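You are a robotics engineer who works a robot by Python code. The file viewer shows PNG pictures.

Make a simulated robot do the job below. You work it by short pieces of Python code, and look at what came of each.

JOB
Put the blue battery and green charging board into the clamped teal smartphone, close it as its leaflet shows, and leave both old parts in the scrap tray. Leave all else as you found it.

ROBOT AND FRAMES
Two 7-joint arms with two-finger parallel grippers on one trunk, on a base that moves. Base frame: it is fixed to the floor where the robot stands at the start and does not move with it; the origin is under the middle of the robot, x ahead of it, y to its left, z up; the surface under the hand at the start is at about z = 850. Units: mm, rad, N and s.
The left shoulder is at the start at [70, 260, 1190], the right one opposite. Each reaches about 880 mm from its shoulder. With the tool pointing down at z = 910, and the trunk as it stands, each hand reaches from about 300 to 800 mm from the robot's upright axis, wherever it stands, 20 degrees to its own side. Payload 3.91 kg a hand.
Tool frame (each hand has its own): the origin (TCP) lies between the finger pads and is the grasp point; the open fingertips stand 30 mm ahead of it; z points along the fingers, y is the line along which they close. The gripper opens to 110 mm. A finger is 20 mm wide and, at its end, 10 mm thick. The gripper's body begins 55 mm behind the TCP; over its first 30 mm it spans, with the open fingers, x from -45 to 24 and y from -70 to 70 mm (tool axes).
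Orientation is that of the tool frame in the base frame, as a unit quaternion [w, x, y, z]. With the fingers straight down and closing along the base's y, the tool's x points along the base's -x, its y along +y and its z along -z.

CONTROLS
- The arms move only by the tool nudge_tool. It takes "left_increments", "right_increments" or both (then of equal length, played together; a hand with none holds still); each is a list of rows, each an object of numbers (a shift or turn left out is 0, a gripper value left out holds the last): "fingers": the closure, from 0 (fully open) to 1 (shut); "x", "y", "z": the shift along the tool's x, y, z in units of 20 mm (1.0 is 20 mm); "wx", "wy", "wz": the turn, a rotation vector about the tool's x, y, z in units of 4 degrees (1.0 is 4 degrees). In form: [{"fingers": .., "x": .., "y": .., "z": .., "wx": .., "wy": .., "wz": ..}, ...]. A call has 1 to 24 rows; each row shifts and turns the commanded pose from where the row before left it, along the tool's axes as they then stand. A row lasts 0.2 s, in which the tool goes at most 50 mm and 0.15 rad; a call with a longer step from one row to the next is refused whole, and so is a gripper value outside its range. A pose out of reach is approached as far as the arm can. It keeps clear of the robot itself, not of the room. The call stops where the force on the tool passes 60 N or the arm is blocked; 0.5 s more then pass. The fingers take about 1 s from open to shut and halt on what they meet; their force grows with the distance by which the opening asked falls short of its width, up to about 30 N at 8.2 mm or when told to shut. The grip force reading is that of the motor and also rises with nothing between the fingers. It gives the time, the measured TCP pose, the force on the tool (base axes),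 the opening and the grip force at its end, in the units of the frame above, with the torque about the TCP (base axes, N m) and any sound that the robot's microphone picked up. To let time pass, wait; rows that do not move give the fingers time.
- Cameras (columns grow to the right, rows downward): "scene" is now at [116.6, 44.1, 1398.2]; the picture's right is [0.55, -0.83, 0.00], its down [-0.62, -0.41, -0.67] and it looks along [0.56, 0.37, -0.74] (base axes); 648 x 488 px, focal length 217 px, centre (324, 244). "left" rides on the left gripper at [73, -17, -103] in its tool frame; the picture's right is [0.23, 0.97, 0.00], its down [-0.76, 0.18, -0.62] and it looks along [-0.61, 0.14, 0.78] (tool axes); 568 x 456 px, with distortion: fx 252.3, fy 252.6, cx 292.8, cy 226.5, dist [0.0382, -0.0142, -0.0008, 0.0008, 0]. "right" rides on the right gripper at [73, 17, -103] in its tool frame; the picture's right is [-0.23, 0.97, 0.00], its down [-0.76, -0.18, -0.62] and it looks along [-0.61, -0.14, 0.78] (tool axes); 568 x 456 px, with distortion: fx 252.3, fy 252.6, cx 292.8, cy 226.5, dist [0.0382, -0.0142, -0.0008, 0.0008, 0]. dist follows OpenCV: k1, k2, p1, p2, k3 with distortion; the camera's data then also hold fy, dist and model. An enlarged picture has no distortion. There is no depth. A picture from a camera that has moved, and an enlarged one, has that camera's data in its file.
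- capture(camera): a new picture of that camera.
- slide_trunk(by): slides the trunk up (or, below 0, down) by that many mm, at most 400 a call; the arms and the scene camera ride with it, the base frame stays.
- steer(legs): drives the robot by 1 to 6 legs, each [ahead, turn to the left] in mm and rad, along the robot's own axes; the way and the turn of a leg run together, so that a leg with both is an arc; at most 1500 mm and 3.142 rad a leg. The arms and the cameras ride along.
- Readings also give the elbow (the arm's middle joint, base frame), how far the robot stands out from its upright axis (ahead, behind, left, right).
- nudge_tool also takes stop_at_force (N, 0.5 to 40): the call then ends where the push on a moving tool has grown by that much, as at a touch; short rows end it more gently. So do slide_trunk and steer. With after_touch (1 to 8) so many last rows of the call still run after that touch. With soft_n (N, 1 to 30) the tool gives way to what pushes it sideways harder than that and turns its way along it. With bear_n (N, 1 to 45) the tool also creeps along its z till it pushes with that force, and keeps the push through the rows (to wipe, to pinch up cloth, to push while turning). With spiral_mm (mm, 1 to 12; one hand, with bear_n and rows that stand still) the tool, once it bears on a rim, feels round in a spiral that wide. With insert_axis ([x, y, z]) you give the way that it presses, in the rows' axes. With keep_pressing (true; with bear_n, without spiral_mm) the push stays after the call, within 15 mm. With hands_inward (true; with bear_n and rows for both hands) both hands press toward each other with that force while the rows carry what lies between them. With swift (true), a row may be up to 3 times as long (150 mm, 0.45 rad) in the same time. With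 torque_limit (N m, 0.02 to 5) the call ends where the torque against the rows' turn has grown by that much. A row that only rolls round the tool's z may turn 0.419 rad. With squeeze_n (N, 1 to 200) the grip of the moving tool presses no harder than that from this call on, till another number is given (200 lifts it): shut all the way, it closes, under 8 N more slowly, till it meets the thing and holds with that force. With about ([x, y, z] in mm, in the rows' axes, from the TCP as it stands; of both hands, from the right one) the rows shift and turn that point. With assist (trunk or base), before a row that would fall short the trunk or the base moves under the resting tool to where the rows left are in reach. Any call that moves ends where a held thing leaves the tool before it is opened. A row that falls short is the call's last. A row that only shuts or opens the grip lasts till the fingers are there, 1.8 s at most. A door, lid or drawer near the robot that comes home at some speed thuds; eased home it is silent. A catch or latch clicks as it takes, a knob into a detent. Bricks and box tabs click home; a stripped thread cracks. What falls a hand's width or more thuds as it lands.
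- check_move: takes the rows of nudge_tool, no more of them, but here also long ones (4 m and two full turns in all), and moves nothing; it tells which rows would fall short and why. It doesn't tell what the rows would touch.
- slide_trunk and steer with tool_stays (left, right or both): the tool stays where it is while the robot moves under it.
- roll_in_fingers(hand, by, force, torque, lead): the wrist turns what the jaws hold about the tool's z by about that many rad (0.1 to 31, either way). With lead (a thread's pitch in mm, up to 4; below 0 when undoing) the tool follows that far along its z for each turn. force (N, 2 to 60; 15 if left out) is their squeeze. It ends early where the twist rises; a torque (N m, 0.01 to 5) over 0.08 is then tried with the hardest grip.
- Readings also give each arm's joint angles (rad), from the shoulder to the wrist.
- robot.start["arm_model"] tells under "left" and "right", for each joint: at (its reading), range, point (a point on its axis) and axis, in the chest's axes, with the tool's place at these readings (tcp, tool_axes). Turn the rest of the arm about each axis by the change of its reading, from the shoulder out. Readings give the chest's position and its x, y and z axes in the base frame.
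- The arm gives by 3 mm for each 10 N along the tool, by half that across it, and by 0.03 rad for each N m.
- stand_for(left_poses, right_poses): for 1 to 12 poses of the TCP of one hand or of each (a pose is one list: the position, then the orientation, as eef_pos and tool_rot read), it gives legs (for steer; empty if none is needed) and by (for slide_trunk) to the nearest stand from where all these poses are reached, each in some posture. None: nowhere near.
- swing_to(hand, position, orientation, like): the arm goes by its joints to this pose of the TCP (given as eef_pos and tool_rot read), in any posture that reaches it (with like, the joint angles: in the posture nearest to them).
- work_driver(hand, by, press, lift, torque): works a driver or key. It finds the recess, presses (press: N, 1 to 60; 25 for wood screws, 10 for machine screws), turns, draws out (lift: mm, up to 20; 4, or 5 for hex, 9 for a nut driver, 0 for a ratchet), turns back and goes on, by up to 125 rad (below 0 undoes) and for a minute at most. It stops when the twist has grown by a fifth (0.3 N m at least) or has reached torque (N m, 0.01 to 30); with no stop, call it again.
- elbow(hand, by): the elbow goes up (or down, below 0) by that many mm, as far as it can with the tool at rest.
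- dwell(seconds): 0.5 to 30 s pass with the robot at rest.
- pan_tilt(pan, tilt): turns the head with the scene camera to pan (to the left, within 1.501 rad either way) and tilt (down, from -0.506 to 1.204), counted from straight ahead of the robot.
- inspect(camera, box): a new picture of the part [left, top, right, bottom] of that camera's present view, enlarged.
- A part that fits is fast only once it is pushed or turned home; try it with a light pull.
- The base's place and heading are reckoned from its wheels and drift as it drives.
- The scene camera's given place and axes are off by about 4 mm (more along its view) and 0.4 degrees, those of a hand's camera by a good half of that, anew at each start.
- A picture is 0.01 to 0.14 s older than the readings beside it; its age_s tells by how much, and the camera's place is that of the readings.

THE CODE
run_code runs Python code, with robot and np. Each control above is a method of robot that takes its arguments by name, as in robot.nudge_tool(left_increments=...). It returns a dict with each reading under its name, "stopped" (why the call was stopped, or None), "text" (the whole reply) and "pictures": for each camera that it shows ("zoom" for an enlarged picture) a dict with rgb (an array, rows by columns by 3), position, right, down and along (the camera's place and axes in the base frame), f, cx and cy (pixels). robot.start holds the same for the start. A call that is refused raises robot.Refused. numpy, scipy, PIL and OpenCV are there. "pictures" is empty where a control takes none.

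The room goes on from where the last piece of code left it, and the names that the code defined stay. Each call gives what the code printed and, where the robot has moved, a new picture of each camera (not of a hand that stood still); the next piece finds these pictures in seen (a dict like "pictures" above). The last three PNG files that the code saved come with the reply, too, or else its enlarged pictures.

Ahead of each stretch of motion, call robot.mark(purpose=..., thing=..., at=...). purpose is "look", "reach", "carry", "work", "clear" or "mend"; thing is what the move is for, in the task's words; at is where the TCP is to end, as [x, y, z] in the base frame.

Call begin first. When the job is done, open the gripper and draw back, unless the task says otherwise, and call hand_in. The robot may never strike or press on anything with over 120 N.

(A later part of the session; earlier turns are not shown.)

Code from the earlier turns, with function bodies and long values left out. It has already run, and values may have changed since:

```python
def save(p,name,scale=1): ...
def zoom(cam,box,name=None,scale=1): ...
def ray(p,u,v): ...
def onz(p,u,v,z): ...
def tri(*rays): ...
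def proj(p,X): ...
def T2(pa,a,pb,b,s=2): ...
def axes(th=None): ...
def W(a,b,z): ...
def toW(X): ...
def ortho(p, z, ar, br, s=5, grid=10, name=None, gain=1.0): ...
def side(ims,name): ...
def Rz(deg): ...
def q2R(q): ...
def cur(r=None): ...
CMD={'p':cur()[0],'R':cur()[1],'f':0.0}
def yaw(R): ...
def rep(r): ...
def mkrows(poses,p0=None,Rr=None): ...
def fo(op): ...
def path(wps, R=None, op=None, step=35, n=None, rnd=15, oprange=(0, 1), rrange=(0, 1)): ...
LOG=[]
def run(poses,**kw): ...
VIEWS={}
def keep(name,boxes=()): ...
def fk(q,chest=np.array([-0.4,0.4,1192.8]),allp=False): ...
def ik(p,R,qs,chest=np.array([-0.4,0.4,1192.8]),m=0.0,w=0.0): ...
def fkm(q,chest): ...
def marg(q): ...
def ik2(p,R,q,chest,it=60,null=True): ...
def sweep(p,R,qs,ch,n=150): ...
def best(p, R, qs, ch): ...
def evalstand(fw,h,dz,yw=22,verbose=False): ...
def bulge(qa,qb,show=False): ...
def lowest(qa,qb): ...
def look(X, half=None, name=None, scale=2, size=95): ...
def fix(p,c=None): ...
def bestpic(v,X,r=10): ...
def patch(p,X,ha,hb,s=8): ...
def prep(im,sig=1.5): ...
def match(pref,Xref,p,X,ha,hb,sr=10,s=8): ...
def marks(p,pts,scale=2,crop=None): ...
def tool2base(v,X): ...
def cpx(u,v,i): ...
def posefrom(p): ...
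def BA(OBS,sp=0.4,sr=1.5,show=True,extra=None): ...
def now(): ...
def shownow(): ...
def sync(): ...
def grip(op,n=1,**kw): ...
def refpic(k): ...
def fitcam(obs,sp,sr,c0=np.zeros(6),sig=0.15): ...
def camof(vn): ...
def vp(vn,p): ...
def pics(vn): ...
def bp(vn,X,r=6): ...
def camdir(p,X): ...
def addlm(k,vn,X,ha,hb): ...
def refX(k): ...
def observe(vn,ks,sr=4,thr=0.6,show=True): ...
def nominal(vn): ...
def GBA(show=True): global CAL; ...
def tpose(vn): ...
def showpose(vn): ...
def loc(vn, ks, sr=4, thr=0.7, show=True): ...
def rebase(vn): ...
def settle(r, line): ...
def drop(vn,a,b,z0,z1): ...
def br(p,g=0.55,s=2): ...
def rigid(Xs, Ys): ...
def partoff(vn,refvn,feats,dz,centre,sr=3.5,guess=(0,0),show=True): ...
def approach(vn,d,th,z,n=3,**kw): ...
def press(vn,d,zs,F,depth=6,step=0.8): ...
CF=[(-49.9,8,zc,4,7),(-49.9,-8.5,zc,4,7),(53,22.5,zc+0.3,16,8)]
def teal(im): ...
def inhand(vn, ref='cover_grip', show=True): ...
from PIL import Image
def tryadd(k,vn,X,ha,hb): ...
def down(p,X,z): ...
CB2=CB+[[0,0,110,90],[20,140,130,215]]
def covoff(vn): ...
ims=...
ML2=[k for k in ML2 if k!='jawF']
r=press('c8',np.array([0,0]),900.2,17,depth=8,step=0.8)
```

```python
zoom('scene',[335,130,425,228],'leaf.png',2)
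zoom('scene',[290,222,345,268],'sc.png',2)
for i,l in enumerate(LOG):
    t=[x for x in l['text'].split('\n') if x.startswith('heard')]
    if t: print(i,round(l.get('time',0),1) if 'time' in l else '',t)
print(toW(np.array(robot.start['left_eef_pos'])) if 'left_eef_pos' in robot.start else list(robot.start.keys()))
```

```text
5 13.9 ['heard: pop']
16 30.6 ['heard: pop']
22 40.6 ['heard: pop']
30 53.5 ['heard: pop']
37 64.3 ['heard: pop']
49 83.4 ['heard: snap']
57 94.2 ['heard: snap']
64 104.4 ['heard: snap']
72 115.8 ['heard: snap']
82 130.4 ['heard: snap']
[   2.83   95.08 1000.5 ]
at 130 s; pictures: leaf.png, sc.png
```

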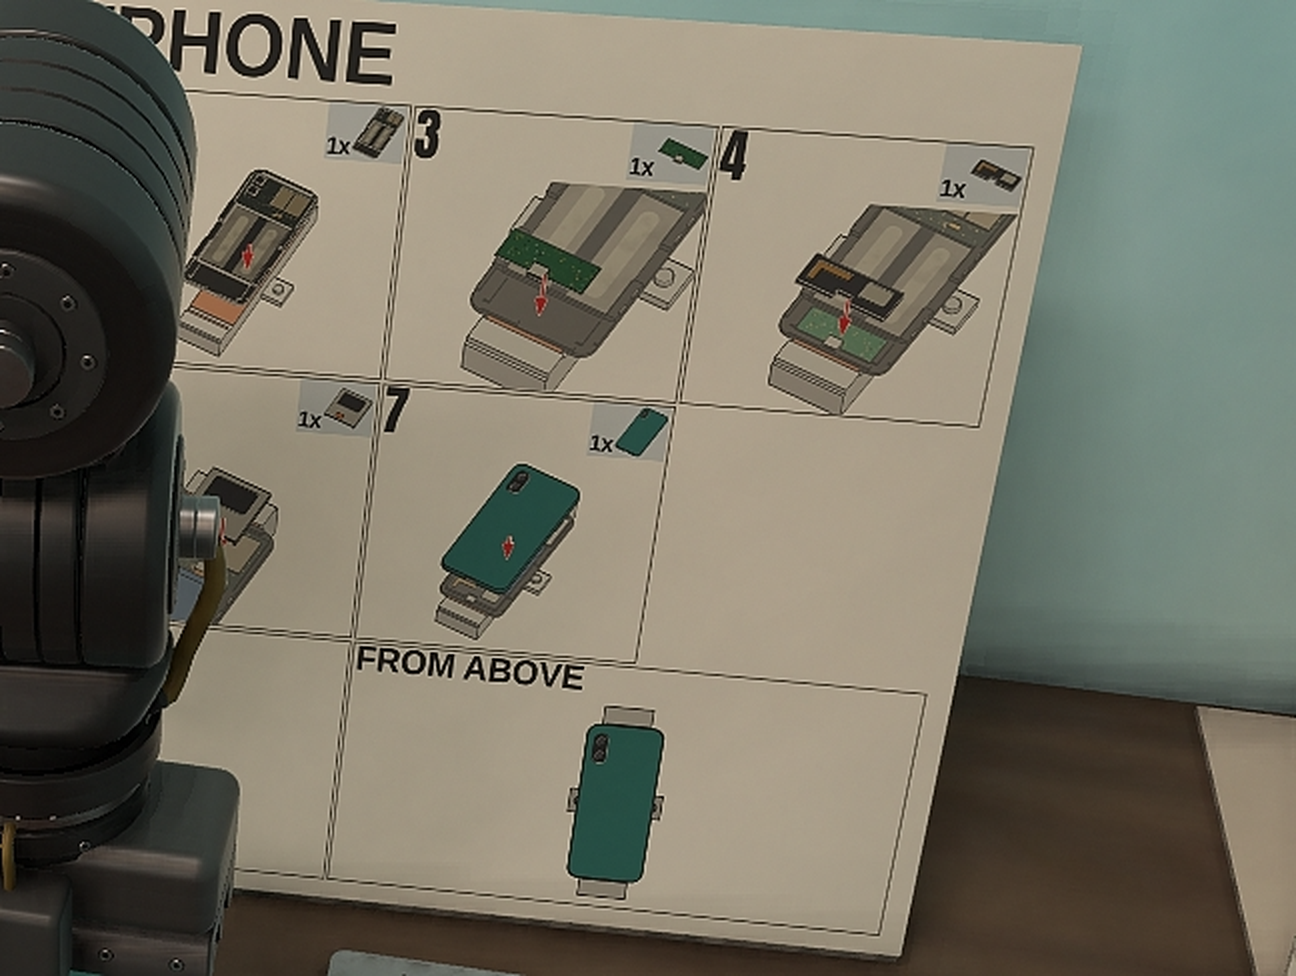

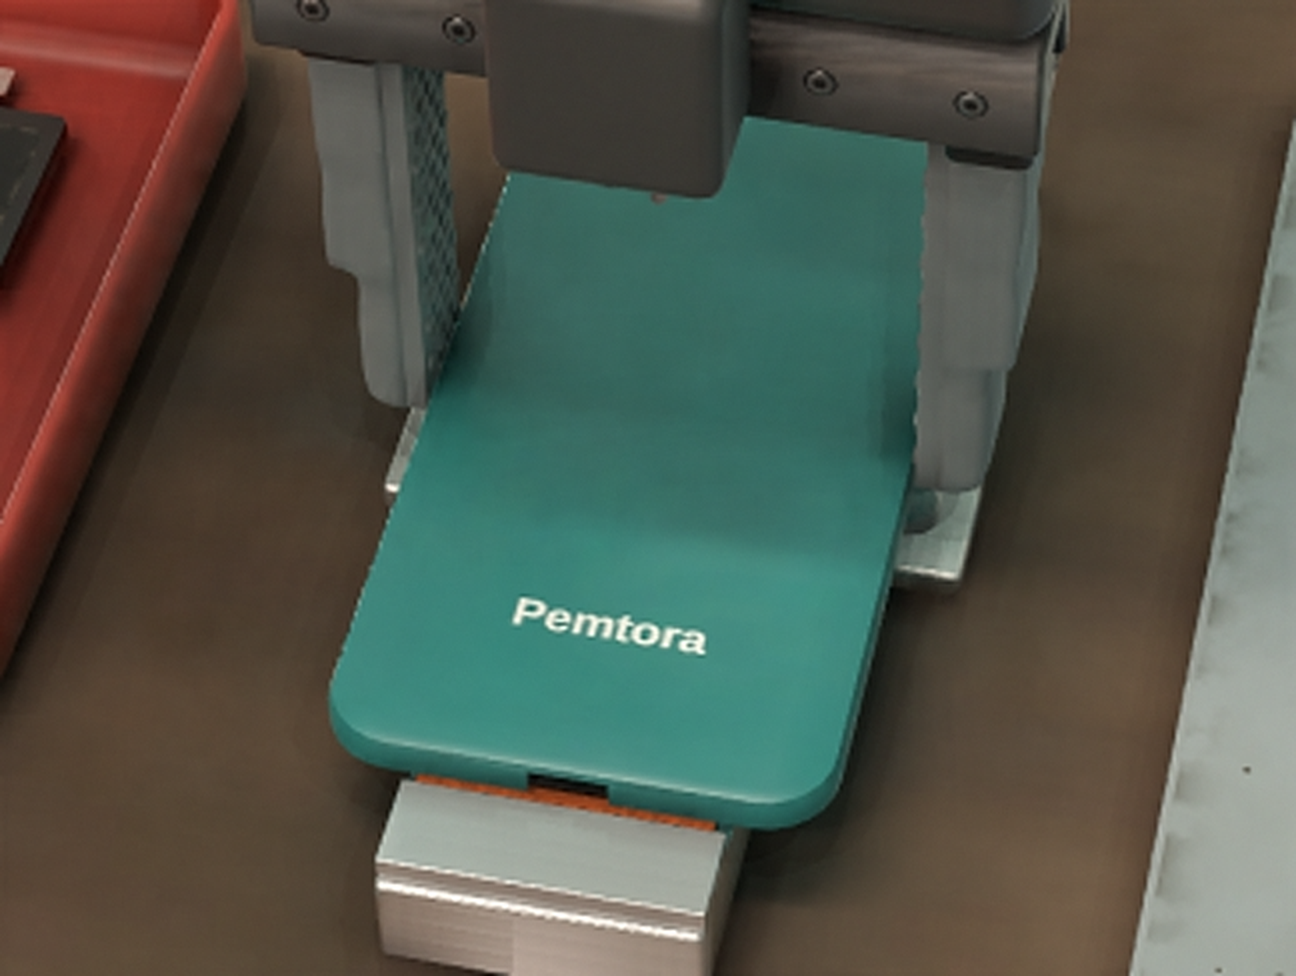

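```python
CMD['p']=tpose('c9')[0]
top=W(-10,0,1000)
robot.mark(purpose='clear',thing='back cover of the smartphone',at=[float(v) for v in top])
r=grip(90)
p0=CMD['p'].copy()
r=run(path([p0+np.array([0,0,35]),top],op=110,step=35))
keep('end',[[200,80,400,240]])
zoom('scene',[240,205,440,300],'fin.png',2)
```

```text
t 130.9 W [ -0.52  -0.37 900.7 ] yaw -157.99 tilt(a,b)deg [0.25 0.07] open 90.0 grip 0.0 F(abz) [-0.05  0.67  0.1 ] M [ 0.    0.   -0.02] stop None | cmd [ -0.34  -0.87 899.99]
   > left joints allow a turn about the tool's z of: [2.967, -3.142]
t 132.2 W [  -9.81   -0.92 1002.4 ] yaw -157.85 tilt(a,b)deg [0.18 0.32] open 109.6 grip 0.1 F(abz) [-0.24 -0.33  0.2 ] M [ 0.03 -0.    0.04] stop None | cmd [ -10.    0. 1000.]
   > left joints allow a turn about the tool's z of: [2.967, -2.967]
at 132 s; pictures: scene, left, fin.png
```

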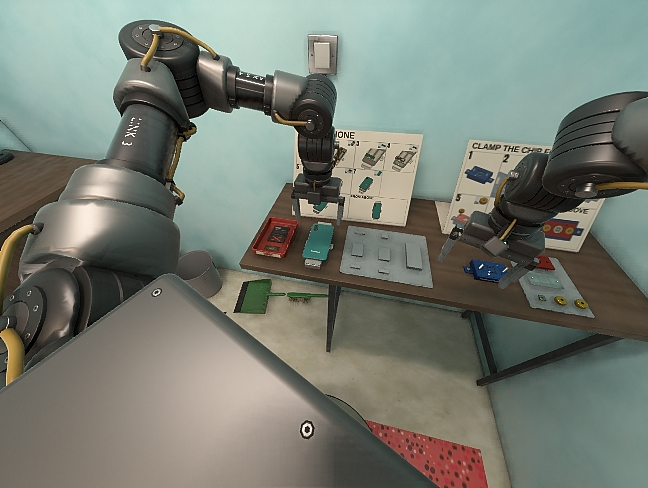

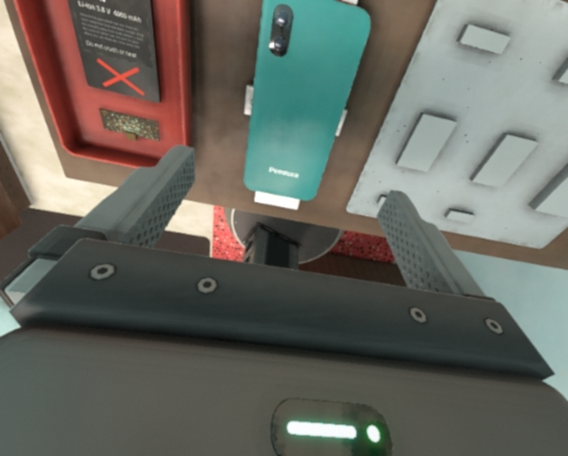

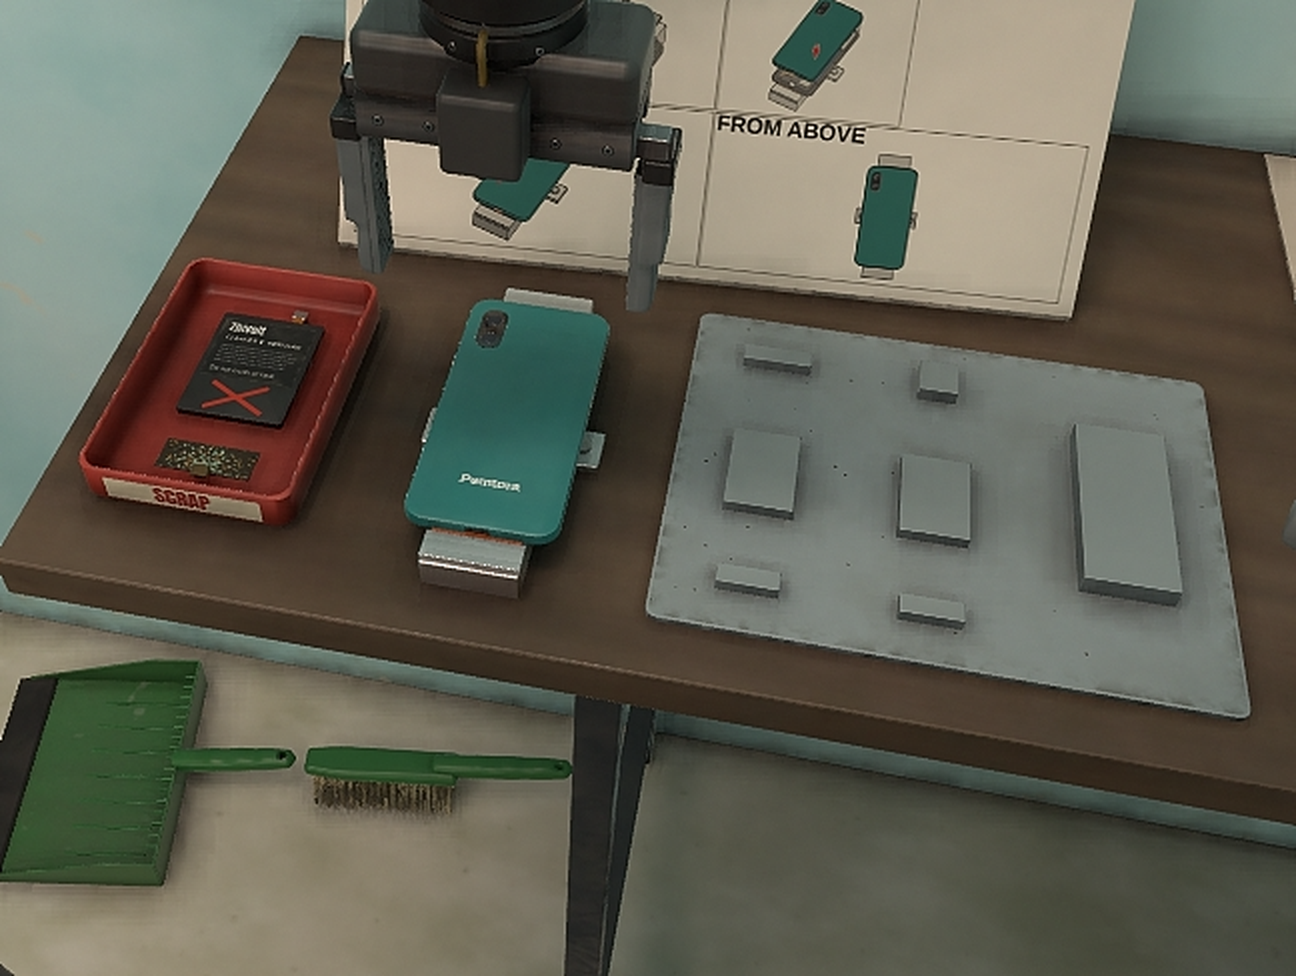

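```python
VIEWS['end']['z']+= [zoom('left',b) for b in [[240,0,335,76],[240,135,335,211],[60,30,190,150],[370,40,500,150]]]
loc('end',['sp4','specks','sp10','sp3','tX','tmah','theat','tob','tob2'],sr=4,thr=0.65)
partoff('end','cover_grip',CF,0,(0,-0.6))
```

```text
end sp4(-0.52,-0.67|0.99) specks(-0.39,-0.67|0.97) sp10(-0.54,-0.56|0.99) sp3(-0.60,-0.63|0.99) tX(0.12,-1.22|0.94) tmah(-0.04,-1.29|0.95) theat(0.04,-1.25|0.87) tob(0.20,-1.15|0.78) tob2(0.18,-1.13|0.78)
  n 9 res [0.01 0.02 0.02 0.02 0.02 0.02 0.01 0.05 0.06]
end tcp [ -10.3    -2.08 1000.8 ] tip [-10.21  -1.9  970.8 ] yaw -157.99 tilt [0.18 0.33]
(-0.04,-0.27|0.99) (0.03,-0.26|1.00) -> part off seat by [-0.   -0.04] turn 0.26 deg scale 0.9995
at 132 s; pictures: 822_zoom.png, 823_zoom.png, 824_zoom.png
```

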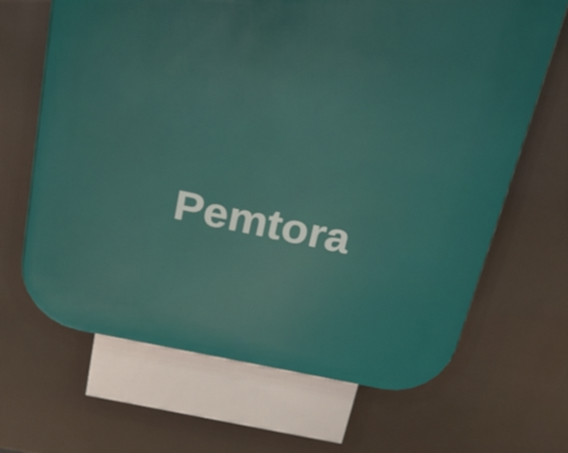

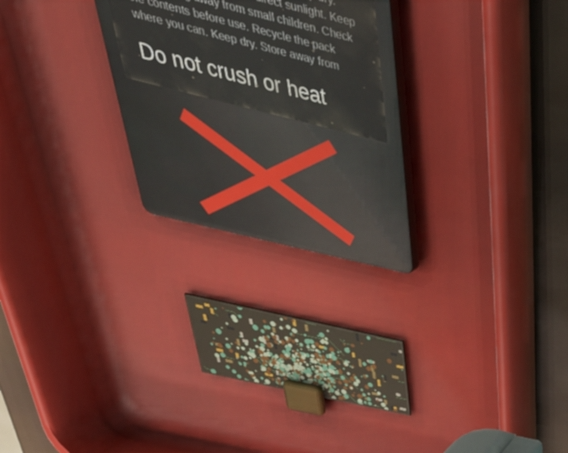

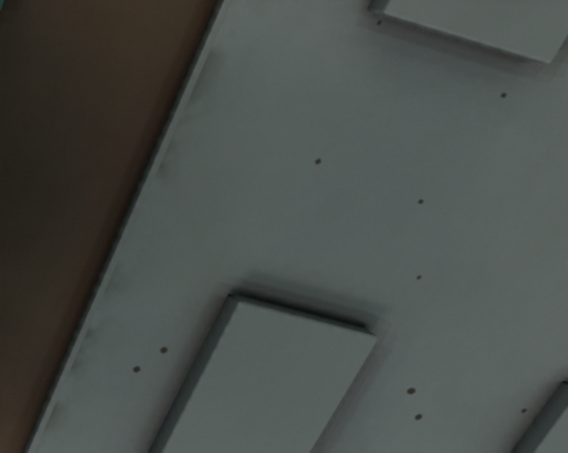

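Request:
hand_in()

```text
Handed in.
```

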